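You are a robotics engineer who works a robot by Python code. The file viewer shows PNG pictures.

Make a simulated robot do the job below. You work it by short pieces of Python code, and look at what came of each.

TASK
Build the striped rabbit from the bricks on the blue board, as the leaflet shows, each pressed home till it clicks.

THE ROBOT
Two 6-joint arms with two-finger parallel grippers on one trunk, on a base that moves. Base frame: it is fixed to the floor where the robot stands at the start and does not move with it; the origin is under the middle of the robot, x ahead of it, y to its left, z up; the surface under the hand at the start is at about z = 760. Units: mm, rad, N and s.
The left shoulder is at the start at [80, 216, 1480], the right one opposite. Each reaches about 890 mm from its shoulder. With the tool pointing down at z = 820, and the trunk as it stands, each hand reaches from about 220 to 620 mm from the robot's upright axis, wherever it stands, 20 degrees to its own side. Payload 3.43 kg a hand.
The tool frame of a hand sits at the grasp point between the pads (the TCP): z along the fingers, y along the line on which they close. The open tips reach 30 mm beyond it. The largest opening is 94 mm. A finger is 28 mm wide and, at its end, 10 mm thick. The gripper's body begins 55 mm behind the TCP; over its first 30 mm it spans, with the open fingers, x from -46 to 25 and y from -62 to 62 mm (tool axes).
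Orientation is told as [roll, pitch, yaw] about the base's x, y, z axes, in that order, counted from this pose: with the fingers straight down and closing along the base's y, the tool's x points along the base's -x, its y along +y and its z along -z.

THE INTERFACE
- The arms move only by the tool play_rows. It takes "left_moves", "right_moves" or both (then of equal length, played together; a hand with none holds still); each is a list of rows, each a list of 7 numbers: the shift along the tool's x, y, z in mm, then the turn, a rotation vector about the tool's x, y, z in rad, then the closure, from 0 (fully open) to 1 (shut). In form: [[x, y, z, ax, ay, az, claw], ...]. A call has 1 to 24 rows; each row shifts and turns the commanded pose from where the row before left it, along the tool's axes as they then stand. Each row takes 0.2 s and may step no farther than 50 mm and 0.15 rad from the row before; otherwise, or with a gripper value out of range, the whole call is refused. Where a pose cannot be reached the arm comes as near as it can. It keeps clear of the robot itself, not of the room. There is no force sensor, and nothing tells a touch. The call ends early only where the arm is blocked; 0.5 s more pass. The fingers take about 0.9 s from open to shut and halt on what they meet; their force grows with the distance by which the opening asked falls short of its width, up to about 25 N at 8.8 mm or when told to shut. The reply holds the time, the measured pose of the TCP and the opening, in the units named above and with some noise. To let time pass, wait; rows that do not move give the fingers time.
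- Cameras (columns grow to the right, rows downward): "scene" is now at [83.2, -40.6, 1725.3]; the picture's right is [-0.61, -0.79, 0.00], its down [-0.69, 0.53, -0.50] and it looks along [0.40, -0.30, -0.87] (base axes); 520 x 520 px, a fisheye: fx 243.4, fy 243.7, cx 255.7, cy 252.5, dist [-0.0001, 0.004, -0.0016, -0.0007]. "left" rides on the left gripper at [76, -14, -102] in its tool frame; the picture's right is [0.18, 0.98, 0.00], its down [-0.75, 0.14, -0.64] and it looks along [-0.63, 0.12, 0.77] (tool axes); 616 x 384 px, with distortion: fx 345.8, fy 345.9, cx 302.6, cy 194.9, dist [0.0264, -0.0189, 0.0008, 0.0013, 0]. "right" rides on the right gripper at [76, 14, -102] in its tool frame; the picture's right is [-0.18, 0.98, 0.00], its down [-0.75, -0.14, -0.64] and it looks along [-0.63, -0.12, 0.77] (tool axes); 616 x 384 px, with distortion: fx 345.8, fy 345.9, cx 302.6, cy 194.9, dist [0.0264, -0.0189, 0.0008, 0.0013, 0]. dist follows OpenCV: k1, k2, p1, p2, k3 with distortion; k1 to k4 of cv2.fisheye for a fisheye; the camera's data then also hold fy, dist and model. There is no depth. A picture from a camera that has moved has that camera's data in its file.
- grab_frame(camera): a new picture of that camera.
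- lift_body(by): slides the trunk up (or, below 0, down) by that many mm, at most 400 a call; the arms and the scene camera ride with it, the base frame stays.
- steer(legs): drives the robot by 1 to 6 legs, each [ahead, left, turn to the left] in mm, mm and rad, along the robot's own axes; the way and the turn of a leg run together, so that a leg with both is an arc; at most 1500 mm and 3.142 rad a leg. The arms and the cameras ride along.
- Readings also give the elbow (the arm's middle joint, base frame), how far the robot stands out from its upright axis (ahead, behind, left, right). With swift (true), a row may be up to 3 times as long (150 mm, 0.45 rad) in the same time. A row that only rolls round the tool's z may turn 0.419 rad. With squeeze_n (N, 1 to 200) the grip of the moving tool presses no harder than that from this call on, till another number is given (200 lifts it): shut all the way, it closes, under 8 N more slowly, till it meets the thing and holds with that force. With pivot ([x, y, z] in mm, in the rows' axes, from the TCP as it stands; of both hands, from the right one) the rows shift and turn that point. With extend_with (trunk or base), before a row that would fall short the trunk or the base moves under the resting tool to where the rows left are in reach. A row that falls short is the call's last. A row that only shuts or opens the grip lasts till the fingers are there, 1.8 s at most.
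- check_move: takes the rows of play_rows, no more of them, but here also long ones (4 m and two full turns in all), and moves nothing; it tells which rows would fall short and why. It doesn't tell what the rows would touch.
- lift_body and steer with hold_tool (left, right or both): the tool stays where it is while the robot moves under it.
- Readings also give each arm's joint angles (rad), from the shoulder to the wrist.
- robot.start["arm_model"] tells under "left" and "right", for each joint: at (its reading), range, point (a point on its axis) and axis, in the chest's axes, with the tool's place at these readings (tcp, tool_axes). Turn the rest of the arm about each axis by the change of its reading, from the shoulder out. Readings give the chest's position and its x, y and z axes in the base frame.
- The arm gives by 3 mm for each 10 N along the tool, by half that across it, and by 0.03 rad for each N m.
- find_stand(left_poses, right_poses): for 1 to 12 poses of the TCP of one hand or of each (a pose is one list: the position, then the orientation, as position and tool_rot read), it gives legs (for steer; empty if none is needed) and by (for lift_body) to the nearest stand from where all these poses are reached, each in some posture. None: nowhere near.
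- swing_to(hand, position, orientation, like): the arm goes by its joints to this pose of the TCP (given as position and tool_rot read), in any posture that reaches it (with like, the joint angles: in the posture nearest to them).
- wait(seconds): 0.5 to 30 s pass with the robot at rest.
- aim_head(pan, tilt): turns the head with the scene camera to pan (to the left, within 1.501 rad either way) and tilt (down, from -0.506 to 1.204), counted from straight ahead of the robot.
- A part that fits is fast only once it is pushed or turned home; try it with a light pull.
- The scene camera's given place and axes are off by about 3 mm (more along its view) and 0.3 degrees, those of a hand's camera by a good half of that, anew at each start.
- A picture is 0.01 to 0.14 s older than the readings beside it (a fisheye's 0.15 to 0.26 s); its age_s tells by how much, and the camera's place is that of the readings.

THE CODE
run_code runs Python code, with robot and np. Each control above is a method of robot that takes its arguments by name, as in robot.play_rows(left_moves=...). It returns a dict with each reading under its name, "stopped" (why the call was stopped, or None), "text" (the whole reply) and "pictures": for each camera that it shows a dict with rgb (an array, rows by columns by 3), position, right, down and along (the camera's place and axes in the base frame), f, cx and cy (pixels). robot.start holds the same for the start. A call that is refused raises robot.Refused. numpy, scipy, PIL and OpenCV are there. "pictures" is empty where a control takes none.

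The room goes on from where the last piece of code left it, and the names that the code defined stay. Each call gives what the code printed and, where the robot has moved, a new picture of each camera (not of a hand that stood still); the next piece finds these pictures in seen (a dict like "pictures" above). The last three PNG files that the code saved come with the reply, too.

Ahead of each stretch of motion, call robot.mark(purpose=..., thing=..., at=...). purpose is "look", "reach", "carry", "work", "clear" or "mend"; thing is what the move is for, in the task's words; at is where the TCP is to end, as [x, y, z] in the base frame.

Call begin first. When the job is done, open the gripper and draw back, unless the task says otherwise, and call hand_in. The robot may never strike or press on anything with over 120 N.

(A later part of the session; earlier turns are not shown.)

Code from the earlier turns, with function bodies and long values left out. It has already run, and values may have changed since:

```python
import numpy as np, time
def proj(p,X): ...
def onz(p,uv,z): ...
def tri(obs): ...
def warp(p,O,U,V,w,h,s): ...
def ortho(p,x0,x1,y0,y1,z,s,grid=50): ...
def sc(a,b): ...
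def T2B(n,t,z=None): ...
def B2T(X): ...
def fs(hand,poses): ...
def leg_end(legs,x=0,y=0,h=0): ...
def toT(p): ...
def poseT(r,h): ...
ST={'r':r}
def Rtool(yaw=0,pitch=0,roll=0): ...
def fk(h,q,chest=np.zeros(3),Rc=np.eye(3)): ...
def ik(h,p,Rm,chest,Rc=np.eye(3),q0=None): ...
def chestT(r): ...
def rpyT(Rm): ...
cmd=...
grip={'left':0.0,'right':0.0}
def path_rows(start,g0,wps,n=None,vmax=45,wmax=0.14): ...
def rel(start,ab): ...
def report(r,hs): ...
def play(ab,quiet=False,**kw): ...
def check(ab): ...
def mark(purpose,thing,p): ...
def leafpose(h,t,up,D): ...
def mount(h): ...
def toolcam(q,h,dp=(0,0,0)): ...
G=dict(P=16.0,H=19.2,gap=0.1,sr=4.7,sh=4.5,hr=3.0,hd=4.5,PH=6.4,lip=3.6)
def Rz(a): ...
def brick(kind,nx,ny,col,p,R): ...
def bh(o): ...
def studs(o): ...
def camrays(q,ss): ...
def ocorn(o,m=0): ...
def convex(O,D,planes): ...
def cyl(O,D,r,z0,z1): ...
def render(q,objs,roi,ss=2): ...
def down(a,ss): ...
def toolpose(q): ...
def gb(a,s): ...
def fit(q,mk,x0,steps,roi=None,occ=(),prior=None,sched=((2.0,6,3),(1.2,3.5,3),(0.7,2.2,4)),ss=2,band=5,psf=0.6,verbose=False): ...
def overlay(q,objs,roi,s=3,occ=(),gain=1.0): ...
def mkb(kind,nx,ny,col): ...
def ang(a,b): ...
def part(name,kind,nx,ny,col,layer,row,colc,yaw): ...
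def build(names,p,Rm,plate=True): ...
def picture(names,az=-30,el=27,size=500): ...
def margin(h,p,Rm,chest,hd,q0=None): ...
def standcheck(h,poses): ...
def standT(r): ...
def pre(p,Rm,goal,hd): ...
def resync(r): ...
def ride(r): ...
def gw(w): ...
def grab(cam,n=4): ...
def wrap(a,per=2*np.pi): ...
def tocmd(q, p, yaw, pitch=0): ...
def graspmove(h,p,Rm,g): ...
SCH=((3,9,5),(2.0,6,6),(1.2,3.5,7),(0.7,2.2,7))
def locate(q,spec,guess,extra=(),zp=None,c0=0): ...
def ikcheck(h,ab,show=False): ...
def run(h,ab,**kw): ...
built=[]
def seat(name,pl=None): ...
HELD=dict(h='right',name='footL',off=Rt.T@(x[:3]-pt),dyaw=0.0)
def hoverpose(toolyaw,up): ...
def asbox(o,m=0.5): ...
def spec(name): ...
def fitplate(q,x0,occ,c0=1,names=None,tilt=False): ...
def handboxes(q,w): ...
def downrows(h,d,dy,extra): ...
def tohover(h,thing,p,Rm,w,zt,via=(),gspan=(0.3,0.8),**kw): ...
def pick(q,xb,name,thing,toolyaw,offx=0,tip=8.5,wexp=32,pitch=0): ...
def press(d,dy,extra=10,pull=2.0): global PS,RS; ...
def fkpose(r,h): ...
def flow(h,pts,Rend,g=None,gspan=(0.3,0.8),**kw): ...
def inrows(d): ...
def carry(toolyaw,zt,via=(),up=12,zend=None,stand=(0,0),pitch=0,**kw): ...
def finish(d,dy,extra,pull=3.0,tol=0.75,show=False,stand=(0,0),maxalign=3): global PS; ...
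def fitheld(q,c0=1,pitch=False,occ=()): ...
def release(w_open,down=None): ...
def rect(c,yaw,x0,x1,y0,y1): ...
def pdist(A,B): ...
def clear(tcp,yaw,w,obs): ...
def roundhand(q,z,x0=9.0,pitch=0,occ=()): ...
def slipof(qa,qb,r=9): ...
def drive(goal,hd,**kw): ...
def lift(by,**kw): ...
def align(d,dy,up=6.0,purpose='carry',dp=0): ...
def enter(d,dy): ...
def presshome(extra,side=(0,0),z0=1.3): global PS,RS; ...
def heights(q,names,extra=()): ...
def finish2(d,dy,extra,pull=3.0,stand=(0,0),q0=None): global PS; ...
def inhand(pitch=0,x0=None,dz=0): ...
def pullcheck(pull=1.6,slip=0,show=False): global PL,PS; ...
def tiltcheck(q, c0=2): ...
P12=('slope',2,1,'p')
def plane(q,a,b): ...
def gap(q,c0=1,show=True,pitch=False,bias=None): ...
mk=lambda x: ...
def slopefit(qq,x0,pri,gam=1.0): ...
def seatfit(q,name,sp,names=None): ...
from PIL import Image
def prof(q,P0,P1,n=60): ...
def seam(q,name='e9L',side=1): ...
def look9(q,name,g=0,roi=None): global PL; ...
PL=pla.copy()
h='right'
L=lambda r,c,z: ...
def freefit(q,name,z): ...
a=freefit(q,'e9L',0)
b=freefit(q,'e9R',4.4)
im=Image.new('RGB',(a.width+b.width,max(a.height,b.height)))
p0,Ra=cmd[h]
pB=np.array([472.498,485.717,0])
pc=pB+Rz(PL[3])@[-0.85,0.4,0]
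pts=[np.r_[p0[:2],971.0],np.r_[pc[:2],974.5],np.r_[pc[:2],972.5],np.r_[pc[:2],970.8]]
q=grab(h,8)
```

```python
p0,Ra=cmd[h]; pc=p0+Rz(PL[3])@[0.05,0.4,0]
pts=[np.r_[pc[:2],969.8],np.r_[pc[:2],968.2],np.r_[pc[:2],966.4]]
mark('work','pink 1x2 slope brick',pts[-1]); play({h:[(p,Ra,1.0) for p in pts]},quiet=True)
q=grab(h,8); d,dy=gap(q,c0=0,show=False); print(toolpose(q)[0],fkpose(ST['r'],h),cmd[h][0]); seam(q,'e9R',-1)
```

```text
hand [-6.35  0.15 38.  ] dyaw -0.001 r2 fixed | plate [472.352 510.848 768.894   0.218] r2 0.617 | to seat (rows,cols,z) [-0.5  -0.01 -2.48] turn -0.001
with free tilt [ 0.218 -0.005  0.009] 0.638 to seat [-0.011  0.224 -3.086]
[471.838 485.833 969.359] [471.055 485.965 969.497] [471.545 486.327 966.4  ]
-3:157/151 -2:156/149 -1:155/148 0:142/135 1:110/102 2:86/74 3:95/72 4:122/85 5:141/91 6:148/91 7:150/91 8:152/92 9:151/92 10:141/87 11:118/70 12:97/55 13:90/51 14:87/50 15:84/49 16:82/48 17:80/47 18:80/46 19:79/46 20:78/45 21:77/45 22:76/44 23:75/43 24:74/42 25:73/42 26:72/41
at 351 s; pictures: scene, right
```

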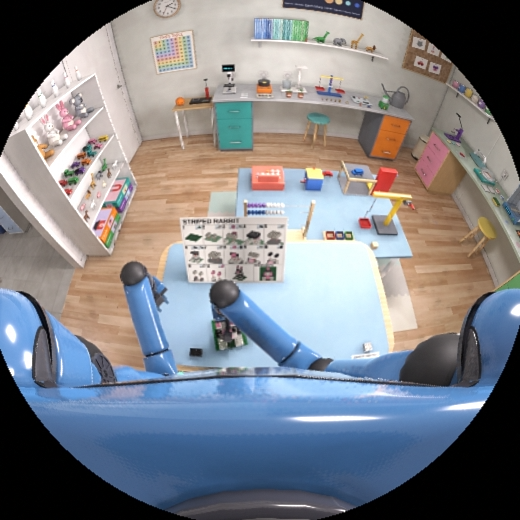

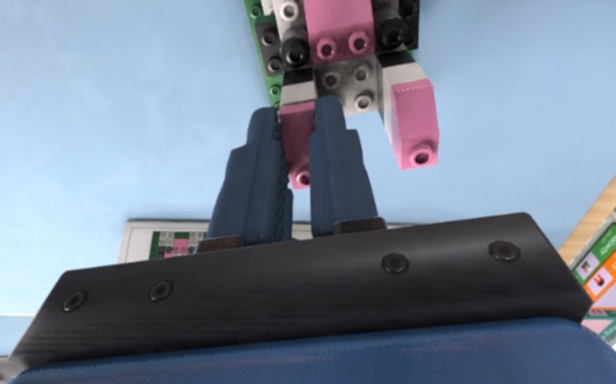

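```python
p0,Ra=cmd[h]; q_ent=q; p2=np.r_[p0[:2],955.0]; PS=np.r_[p0[:2],965.0]; RS=Ra
mark('work','pink 1x2 slope brick',PS); play({h:path_rows(cmd[h],1,[(p2,Ra,1,2.8)])},quiet=True)
q=grab(h,8); d,dy=gap(q,c0=0,show=False); print(toolpose(q)[0],fkpose(ST['r'],h),cmd[h][0]); seam(q,'e9R',-1); seam(q,'e9L',-1)
a=freefit(q,'e9L',0); b=freefit(q,'e9R',0)
im=Image.new('RGB',(a.width+b.width,max(a.height,b.height))); im.paste(b,(0,0)); im.paste(a,(b.width,0)); im.save('a.png')
```

```text
hand [-6.35  0.15 38.  ] dyaw -0.001 r2 fixed | plate [471.565 513.73  769.147   0.215] r2 0.62 | to seat (rows,cols,z) [-0.53  0.    0.54] turn 0.001
with free tilt [ 0.214 -0.004  0.007] 0.637 to seat [-0.119  0.23   0.001]
[470.725 488.573 966.541] [472.098 484.831 966.245] [471.545 486.327 955.   ]
-3:156/149 -2:156/148 -1:158/146 0:156/135 1:149/112 2:147/96 3:151/92 4:153/92 5:153/92 6:151/92 7:139/85 8:114/67 9:96/54 10:91/52 11:87/51 12:85/50 13:84/48 14:82/47 15:81/47 16:80/46 17:79/46 18:78/45 19:78/45 20:77/44 21:76/44 22:75/43 23:74/42 24:74/42 25:72/41 26:71/40
-3:186/177 -2:187/178 -1:190/178 0:195/173 1:190/151 2:182/124 3:185/115 4:188/114 5:188/114 6:187/114 7:191/120 8:193/124 9:180/110 10:175/104 11:176/104 12:175/103 13:175/103 14:176/104 15:177/104 16:177/104 17:178/105 18:179/105 19:180/106 20:181/106 21:181/107 22:181/106 23:180/106 24:179/106 25:178/106 26:175/107
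e9L at z 0 offset [0.059 0.085 0.001] 0.76
e9R at z 0 offset [-0.012 -0.284 -0.006] 0.768
at 353 s; pictures: scene, right, a.png
```

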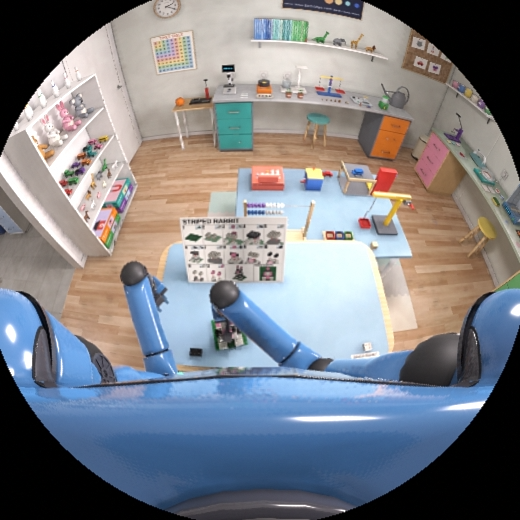

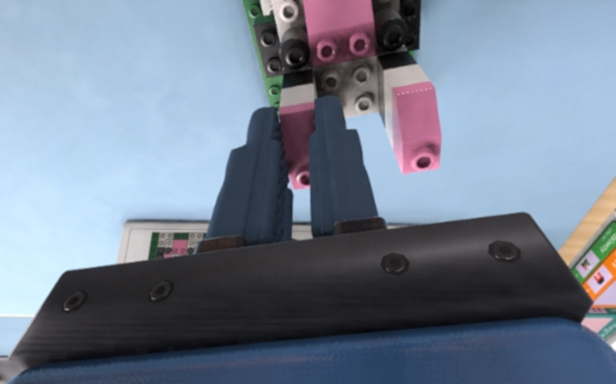

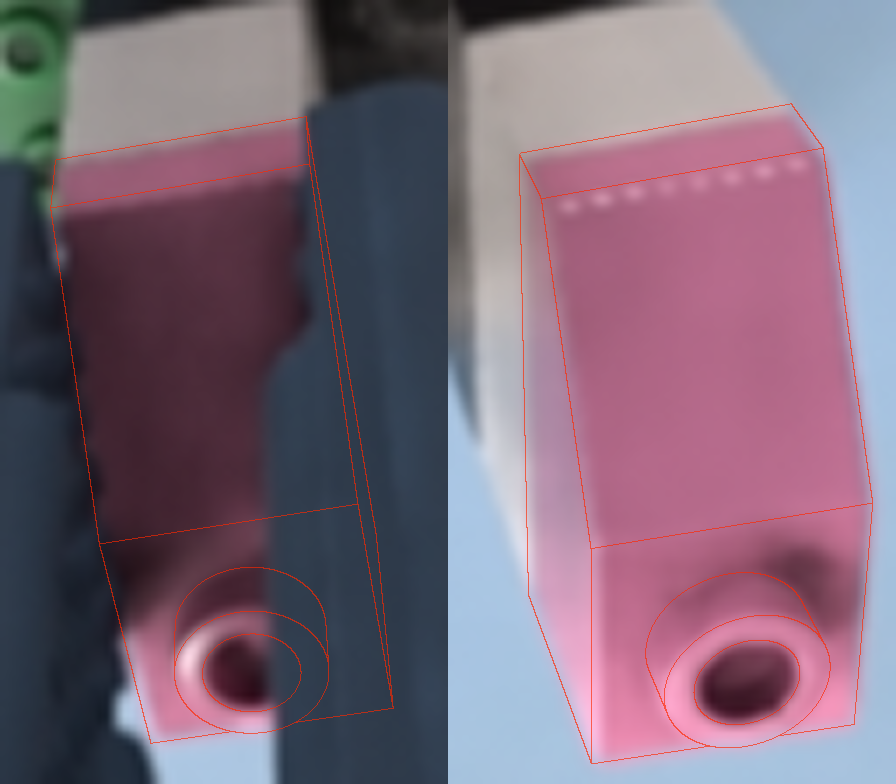

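```python
PS=np.r_[cmd[h][0][:2],964.8]; pla=PL.copy()
mark('work','pink 1x2 slope brick',PS+[0,0,3]); play({h:path_rows(cmd[h],1,[(PS+[0,0,3.0],RS,1,8)])},quiet=True)
q=grab(h,8); d,dy=gap(q,c0=0,show=False); print(toolpose(q)[0],fkpose(ST['r'],h),cmd[h][0]); seam(q,'e9R',-1); seam(q,'e9L',-1)
Image.fromarray(q['rgb'][30:200,255:455]).resize((1000,850),Image.BICUBIC).save('b.png'); PL=pla
```

```text
hand [-6.35  0.15 38.  ] dyaw -0.001 r2 fixed | plate [471.5   511.035 771.009   0.227] r2 0.516 | to seat (rows,cols,z) [-0.97 -0.47  0.93] turn 0.008
with free tilt [ 0.221 -0.021  0.01 ] 0.641 to seat [-0.128  0.223 -0.3  ]
[471.647 486.628 968.085] [472.461 485.132 968.636] [471.545 486.327 967.8  ]
-3:158/150 -2:158/150 -1:159/150 0:160/145 1:153/127 2:148/105 3:150/95 4:154/94 5:155/93 6:155/94 7:152/92 8:137/83 9:111/64 10:95/54 11:91/53 12:88/51 13:86/50 14:84/48 15:81/46 16:80/45 17:79/45 18:78/45 19:77/44 20:76/43 21:74/42 22:73/42 23:72/41 24:71/41 25:70/40 26:70/39
-3:182/173 -2:182/173 -1:184/173 0:188/169 1:186/153 2:178/126 3:178/113 4:183/111 5:184/111 6:184/112 7:185/115 8:189/122 9:177/110 10:168/100 11:169/100 12:170/100 13:170/100 14:171/101 15:172/102 16:173/102 17:174/102 18:175/102 19:175/103 20:177/104 21:178/104 22:178/105 23:179/105 24:180/106 25:180/106 26:180/106
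at 353 s; pictures: scene, b.png
```

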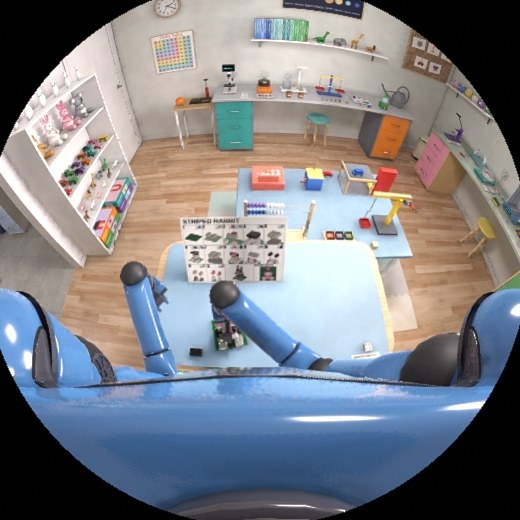

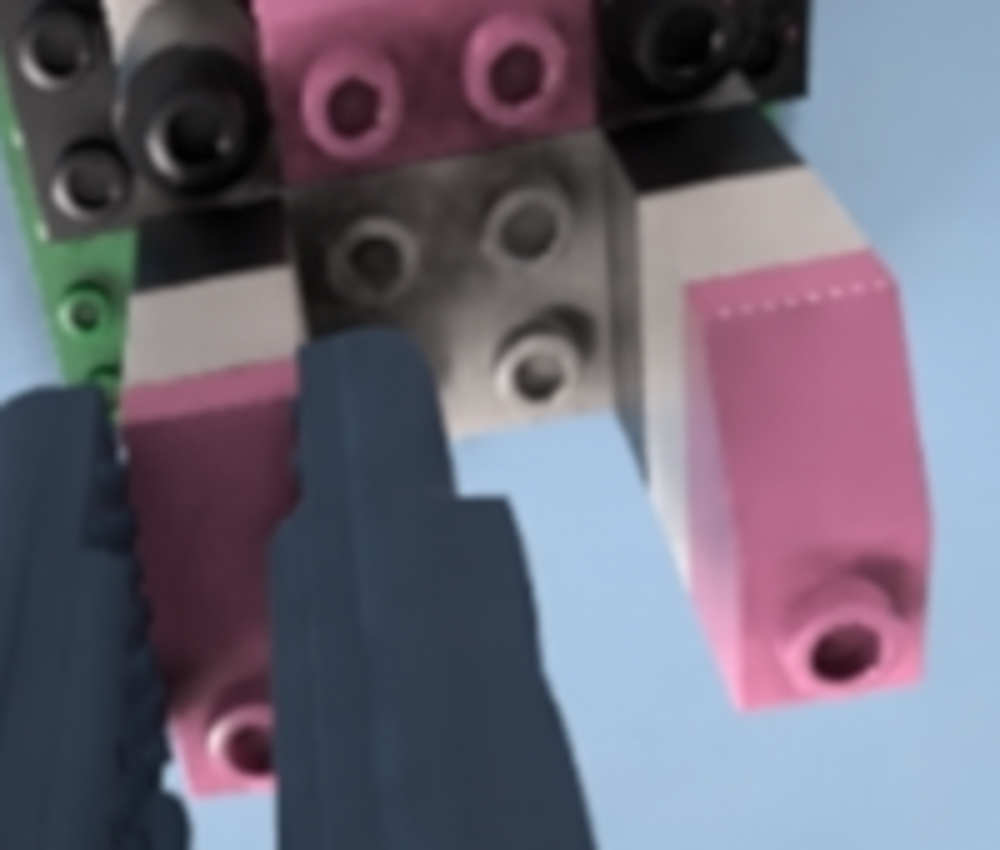

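```python
p0=PS-[0,0,0.5]
def camview(p,Rm):
    pt,Rt=toolpose(q); qq=dict(q); M=Rm@Rt.T
    qq['position']=p+M@(q['position']-pt)
    for k in('right','down','along'): qq[k]=M@q[k]
    return proj(qq,np.array([PL[:3]+Rz(PL[3])@v for v in([64,64,0],[64,-64,0],[-64,64,0],[-64,-64,0],[0,24,184],[0,-24,184])])).round().tolist()
for pe,yw_,pi_ in (((420,330,975),1.0,0.5),((440,320,980),1.2,0.5),((420,310,990),1.0,0.6),((400,330,990),0.9,0.55)):
    Re=Rtool(yw_,pi_)
    ab=flow(h,[[p0[0],p0[1],1008],[455,410,1003],pe],Re,g=0.0,gspan=(0.35,0.9),rot=(0.25,1.0),start=(p0,RS),g0=gw(28))
    print(pe,yw_,pi_,len(ab),camview(np.array(pe,float),Re)); print(ikcheck(h,ab))
```

```text
(420, 330, 975) 1.0 0.5 11 [[412.0, 389.0], [315.0, 320.0], [496.0, 303.0], [392.0, 227.0], [509.0, 529.0], [435.0, 479.0]]
ik right: rows 11 miss 51.2 elbow z 1123 j4 min 1.75 j6 min -2.01 j7 -0.36..0.64
False
(440, 320, 980) 1.2 0.5 12 [[381.0, 394.0], [301.0, 312.0], [478.0, 327.0], [395.0, 236.0], [469.0, 539.0], [411.0, 481.0]]
ik right: rows 12 miss 45.0 elbow z 1123 j4 min 1.74 j6 min -2.01 j7 -0.62..0.64
False
(420, 310, 990) 1.0 0.6 11 [[429.0, 430.0], [330.0, 355.0], [512.0, 340.0], [407.0, 261.0], [538.0, 571.0], [462.0, 517.0]]
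ik right: rows 11 miss 72.2 elbow z 1123 j4 min 1.75 j6 min -2.01 j7 -0.44..0.64
False
(400, 330, 990) 0.9 0.55 10 [[424.0, 401.0], [321.0, 339.0], [495.0, 307.0], [385.0, 241.0], [513.0, 527.0], [434.0, 482.0]]
ik right: rows 10 miss 70.2 elbow z 1123 j4 min 1.75 j6 min -2.01 j7 -0.23..0.64
False
at 353 s; pictures: none, as the robot has not moved
```

```python
for pe,yw_,pi_ in (((420,330,975),1.0,-0.45),((440,320,980),1.2,-0.45),((400,340,990),0.9,-0.4),((390,350,990),0.8,-0.4)):
    Re=Rtool(yw_,pi_)
    ab=flow(h,[[p0[0],p0[1],1008],[455,410,1003],pe],Re,g=0.0,gspan=(0.35,0.9),rot=(0.25,1.0),start=(p0,RS),g0=gw(28))
    print(pe,yw_,pi_,len(ab),camview(np.array(pe,float),Re)); print(ikcheck(h,ab))
```

```text
(420, 330, 975) 1.0 -0.45 10 [[366.0, 124.0], [283.0, 89.0], [454.0, 58.0], [366.0, -4.0], [418.0, 242.0], [380.0, 235.0]]
ik right: rows 10 miss 0.0 elbow z 1123 j4 min 1.75 j6 min -1.94 j7 -0.63..0.64
True
(440, 320, 980) 1.2 -0.45 12 [[341.0, 128.0], [270.0, 82.0], [432.0, 76.0], [369.0, 3.0], [394.0, 243.0], [365.0, 234.0]]
ik right: rows 12 miss 0.0 elbow z 1123 j4 min 1.74 j6 min -1.94 j7 -0.95..0.64
True
(400, 340, 990) 0.9 -0.4 9 [[370.0, 126.0], [284.0, 97.0], [448.0, 54.0], [349.0, 1.0], [414.0, 236.0], [372.0, 229.0]]
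ik right: rows 9 miss 0.0 elbow z 1123 j4 min 1.75 j6 min -1.93 j7 -0.33..0.64
True
(390, 350, 990) 0.8 -0.4 9 [[379.0, 121.0], [288.0, 97.0], [454.0, 41.0], [343.0, -3.0], [421.0, 232.0], [375.0, 227.0]]
ik right: rows 9 miss 0.0 elbow z 1123 j4 min 1.75 j6 min -1.93 j7 -0.09..0.64
True
at 353 s; pictures: none, as the robot has not moved
```

```python
release(28,down=0.5)
p0,Ra=cmd[h]; pe=(410,335,985)
ab=flow(h,[[p0[0],p0[1],1010],[455,410,1005],pe],Rtool(0.9,-0.6),g=0.0,gspan=(0.4,0.9),rot=(0.25,1.0))
print([(a[0].round().tolist(),round(a[2],2)) for a in ab])
abL=[(cmd['left'][0],cmd['left'][1],grip['left'] if a[2]>0.5 else 0.0) for a in ab]
assert ikcheck(h,ab) and 'every row' in check({h:ab})['text']
mark('clear','striped rabbit',pe); r=play({h:ab,'left':abL})
q=grab(h,10); Image.fromarray(q['rgb'][0:260,220:520]).resize((1200,1040),Image.LANCZOS).save('b.png')
qs=grab('scene',8); Image.fromarray(qs['rgb'][190:390,130:400]).resize((1080,800),Image.LANCZOS).save('c.png')
```

```text
opened to 28.4
[([472.0, 486.0, 973.0], np.float64(0.7)), ([471.0, 486.0, 991.0], np.float64(0.7)), ([469.0, 473.0, 1006.0], np.float64(0.7)), ([464.0, 451.0, 1008.0], np.float64(0.7)), ([459.0, 430.0, 1006.0], np.float64(0.0)), ([452.0, 410.0, 1003.0], np.float64(0.0)), ([443.0, 390.0, 1000.0], np.float64(0.0)), ([432.0, 372.0, 995.0], np.float64(0.0)), ([421.0, 353.0, 990.0], np.float64(0.0)), ([414.0, 341.0, 987.0], np.float64(0.0)), ([410.0, 335.0, 985.0], np.float64(0.0))]
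ik right: rows 11 miss 0.0 elbow z 1122 j4 min 1.75 j6 min -1.95 j7 -0.55..0.65
right T [409.3 334.5 985.7] rpy [ 0.003 -0.602  0.902] err [-0.7 -0.5  0.7] w 93.9 q [-0.4, -0.644, 0.0, 2.272, 0.316, -1.108, -0.574]
left T [515.  735.5 986.8] rpy [ 0.011 -0.001 -2.197] err [-0.   0.5  1.8] w 93.9 q [0.374, -0.098, 0.0, 2.004, 0.01, -1.902, -2.564]
 t 356.8 chest [ 140.8  407.9 1486. ] stopped None
at 357 s; pictures: scene, right, left, b.png, c.png
```

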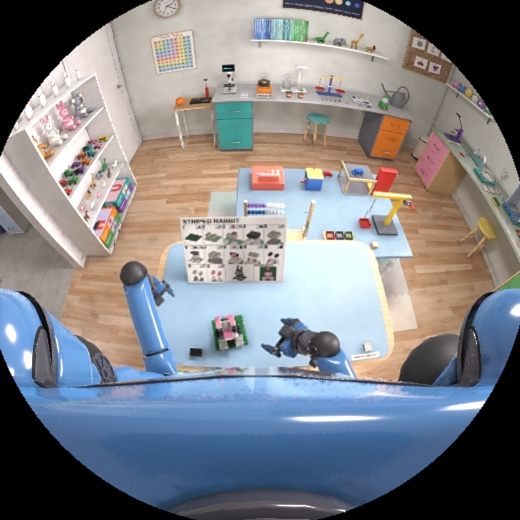

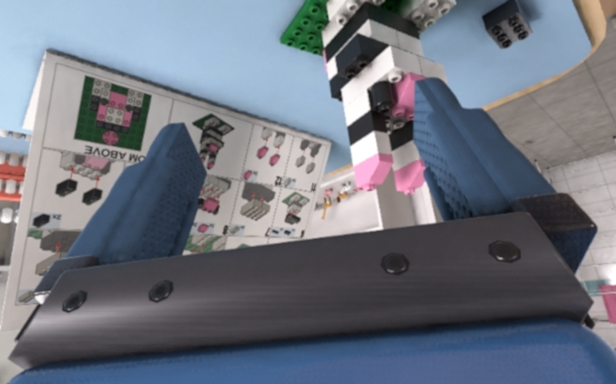

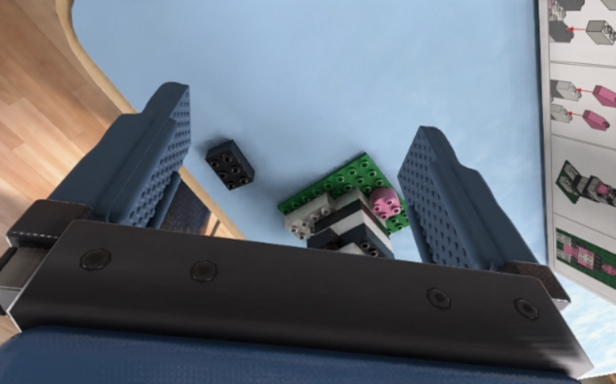

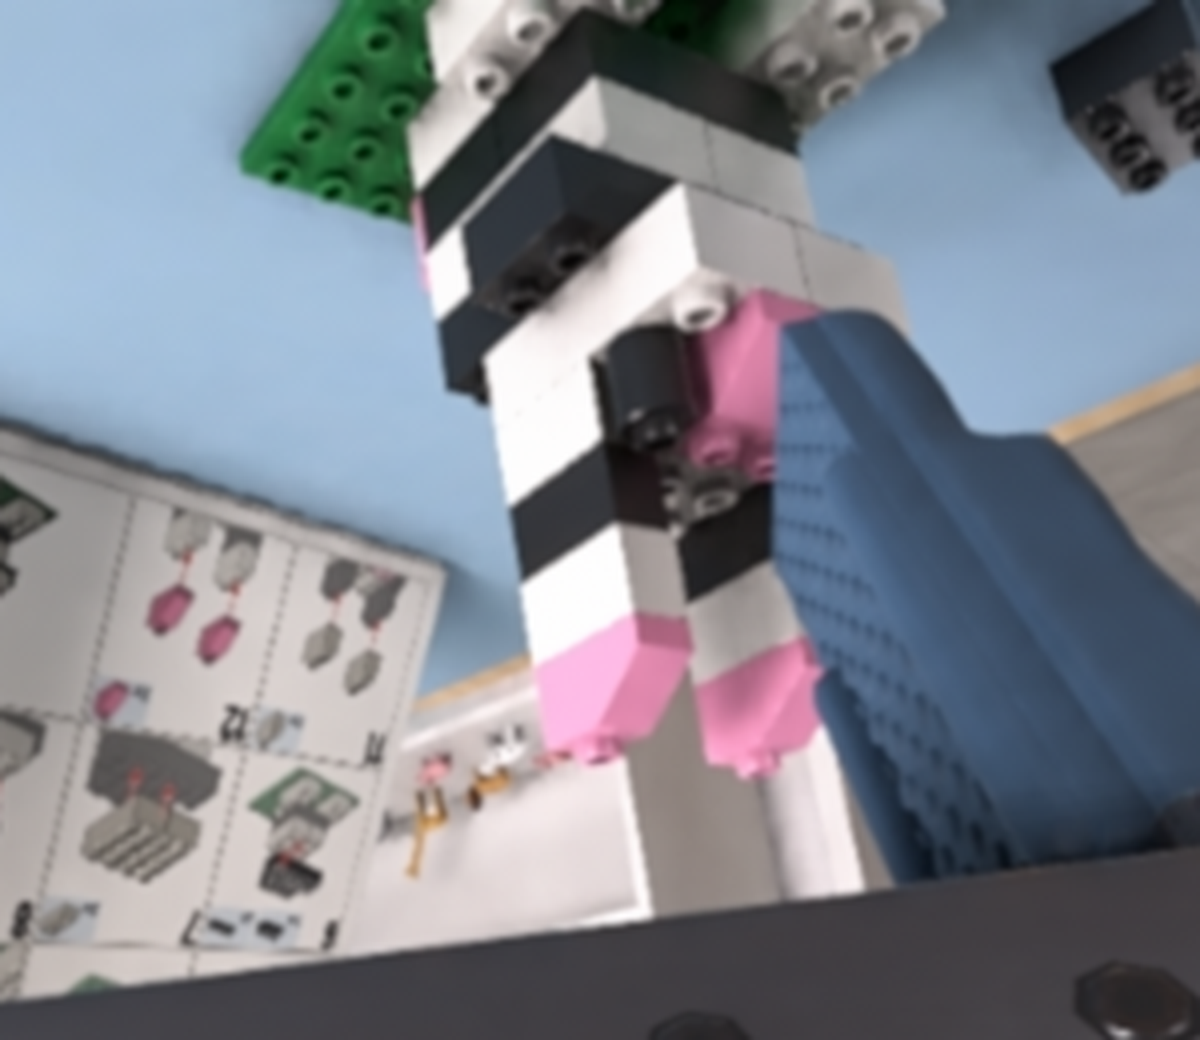

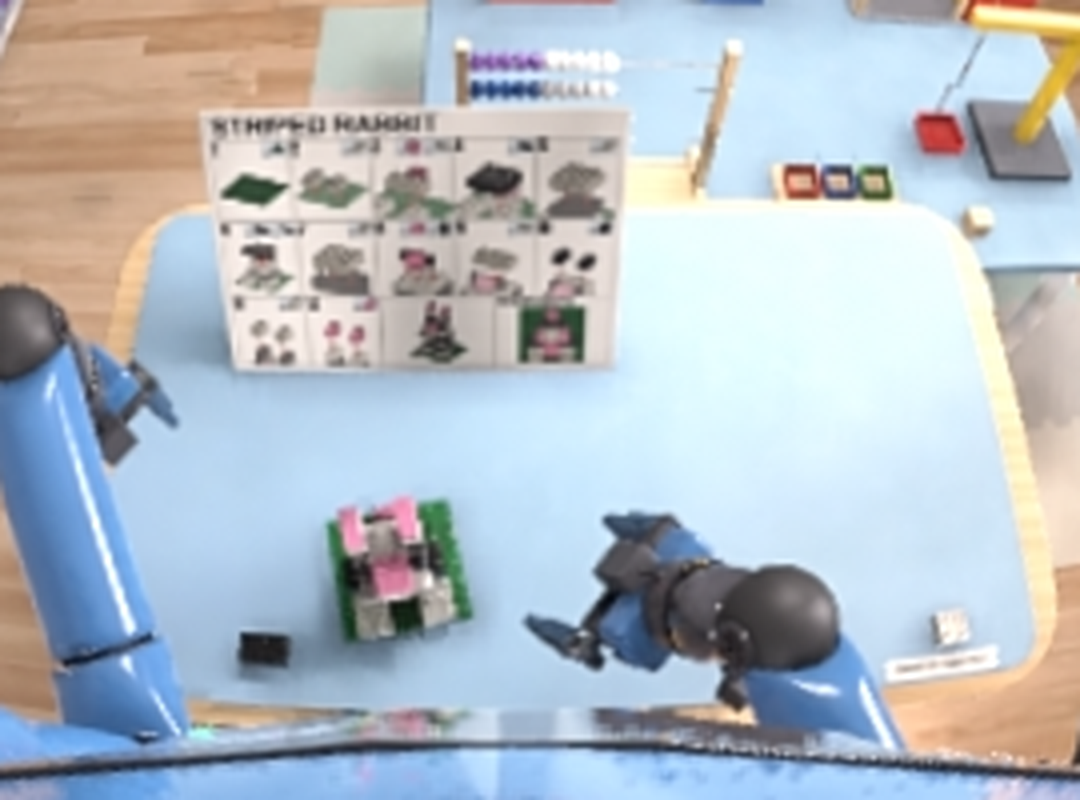

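```python
hb=handboxes(q,q['w']+2); G['gam']=.7; xp,ip,op=fitplate(q,PL,hb,c0=0); G['gam']=1; PL=xp; print(PL,ip['r2'],len(built),built)
overlay(q,op,(265,0,470,205),5,hb).rotate(180).save('a.png')
heights(q,['b2f','w3R','arms','b4b','w5R','w5L','nose','eyeR','head','e7R','e8R','e9R','e7L','e8L','e9L'])
Image.fromarray(q['rgb'][55:185,60:330]).rotate(180).resize((1350,650),Image.LANCZOS).save('b.png')
ql=grab('left',8); Image.fromarray(ql['rgb'][140:270,190:430]).resize((1200,650),Image.LANCZOS).save('c.png')
```

```text
[471.599 509.683 768.864   0.217] 0.754 22 ['footL', 'footR', 'tail', 'seat', 'b2b', 'b2f', 'w3R', 'w3L', 'arms', 'b4b', 'w5R', 'w5L', 'nose', 'eyeR', 'eyeL', 'head', 'e7L', 'e7R', 'e8L', 'e8R', 'e9L', 'e9R']
proud by {'b2f': (-4.18, 0.147), 'w3R': (-0.56, 0.196), 'arms': (0.68, 0.048), 'b4b': (-0.99, 0.165), 'w5R': (0.0, 0.058), 'w5L': (0.41, 0.293), 'nose': (-2.35, 0.208), 'eyeR': (0.83, 0.142), 'head': (0.42, 0.062), 'e7R': (-1.55, 0.286), 'e8R': (0.15, 0.088), 'e9R': (0.1, 0.086), 'e7L': (-1.94, 0.249), 'e8L': (-0.2, 0.132), 'e9L': (0.59, 0.127)}
at 357 s; pictures: a.png, b.png, c.png
```

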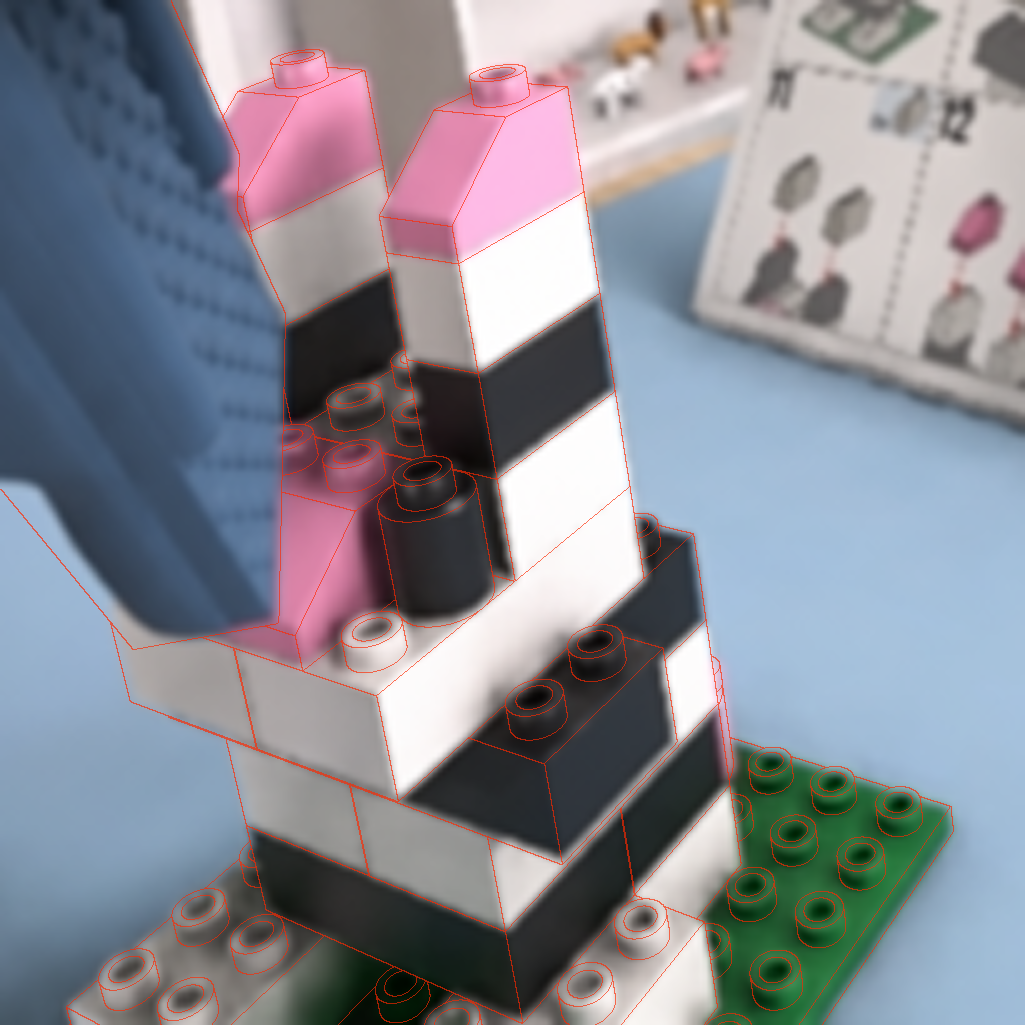

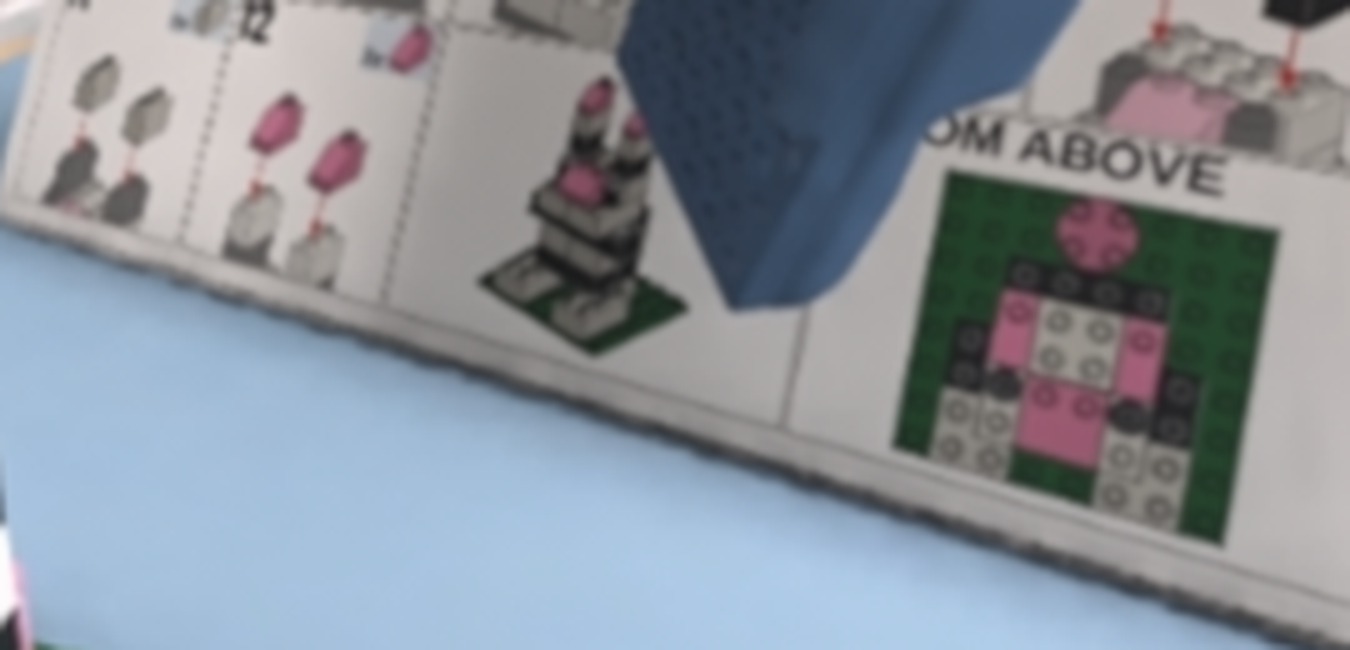

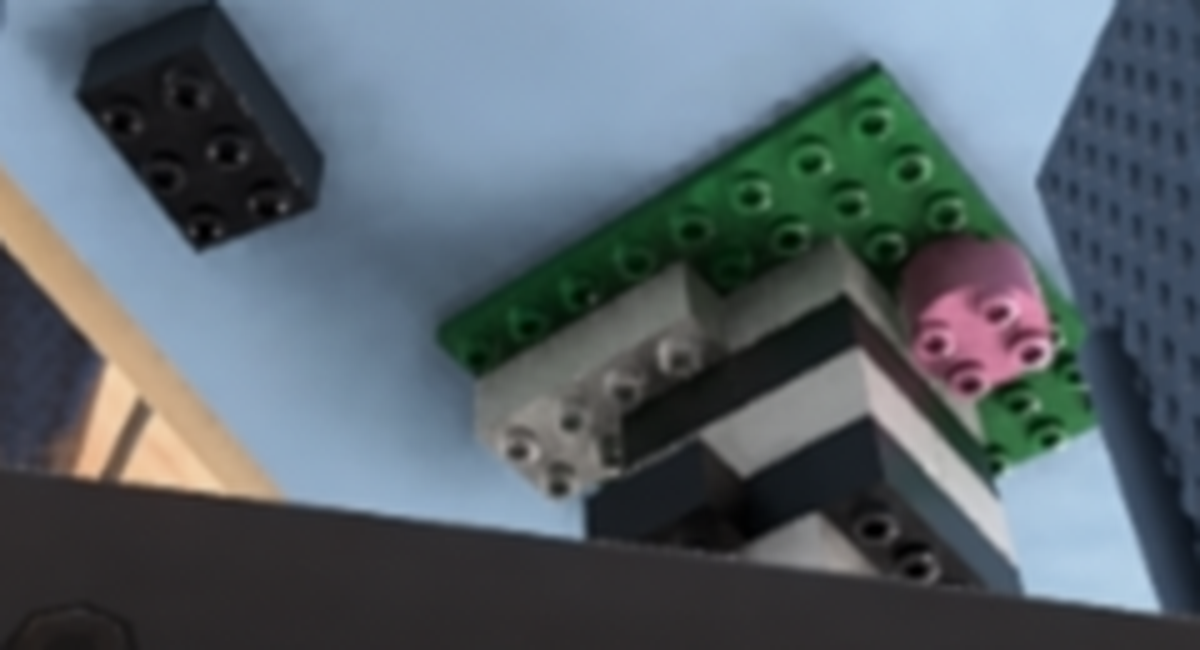

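Request:
hand_in()

```text
Handed in.
```

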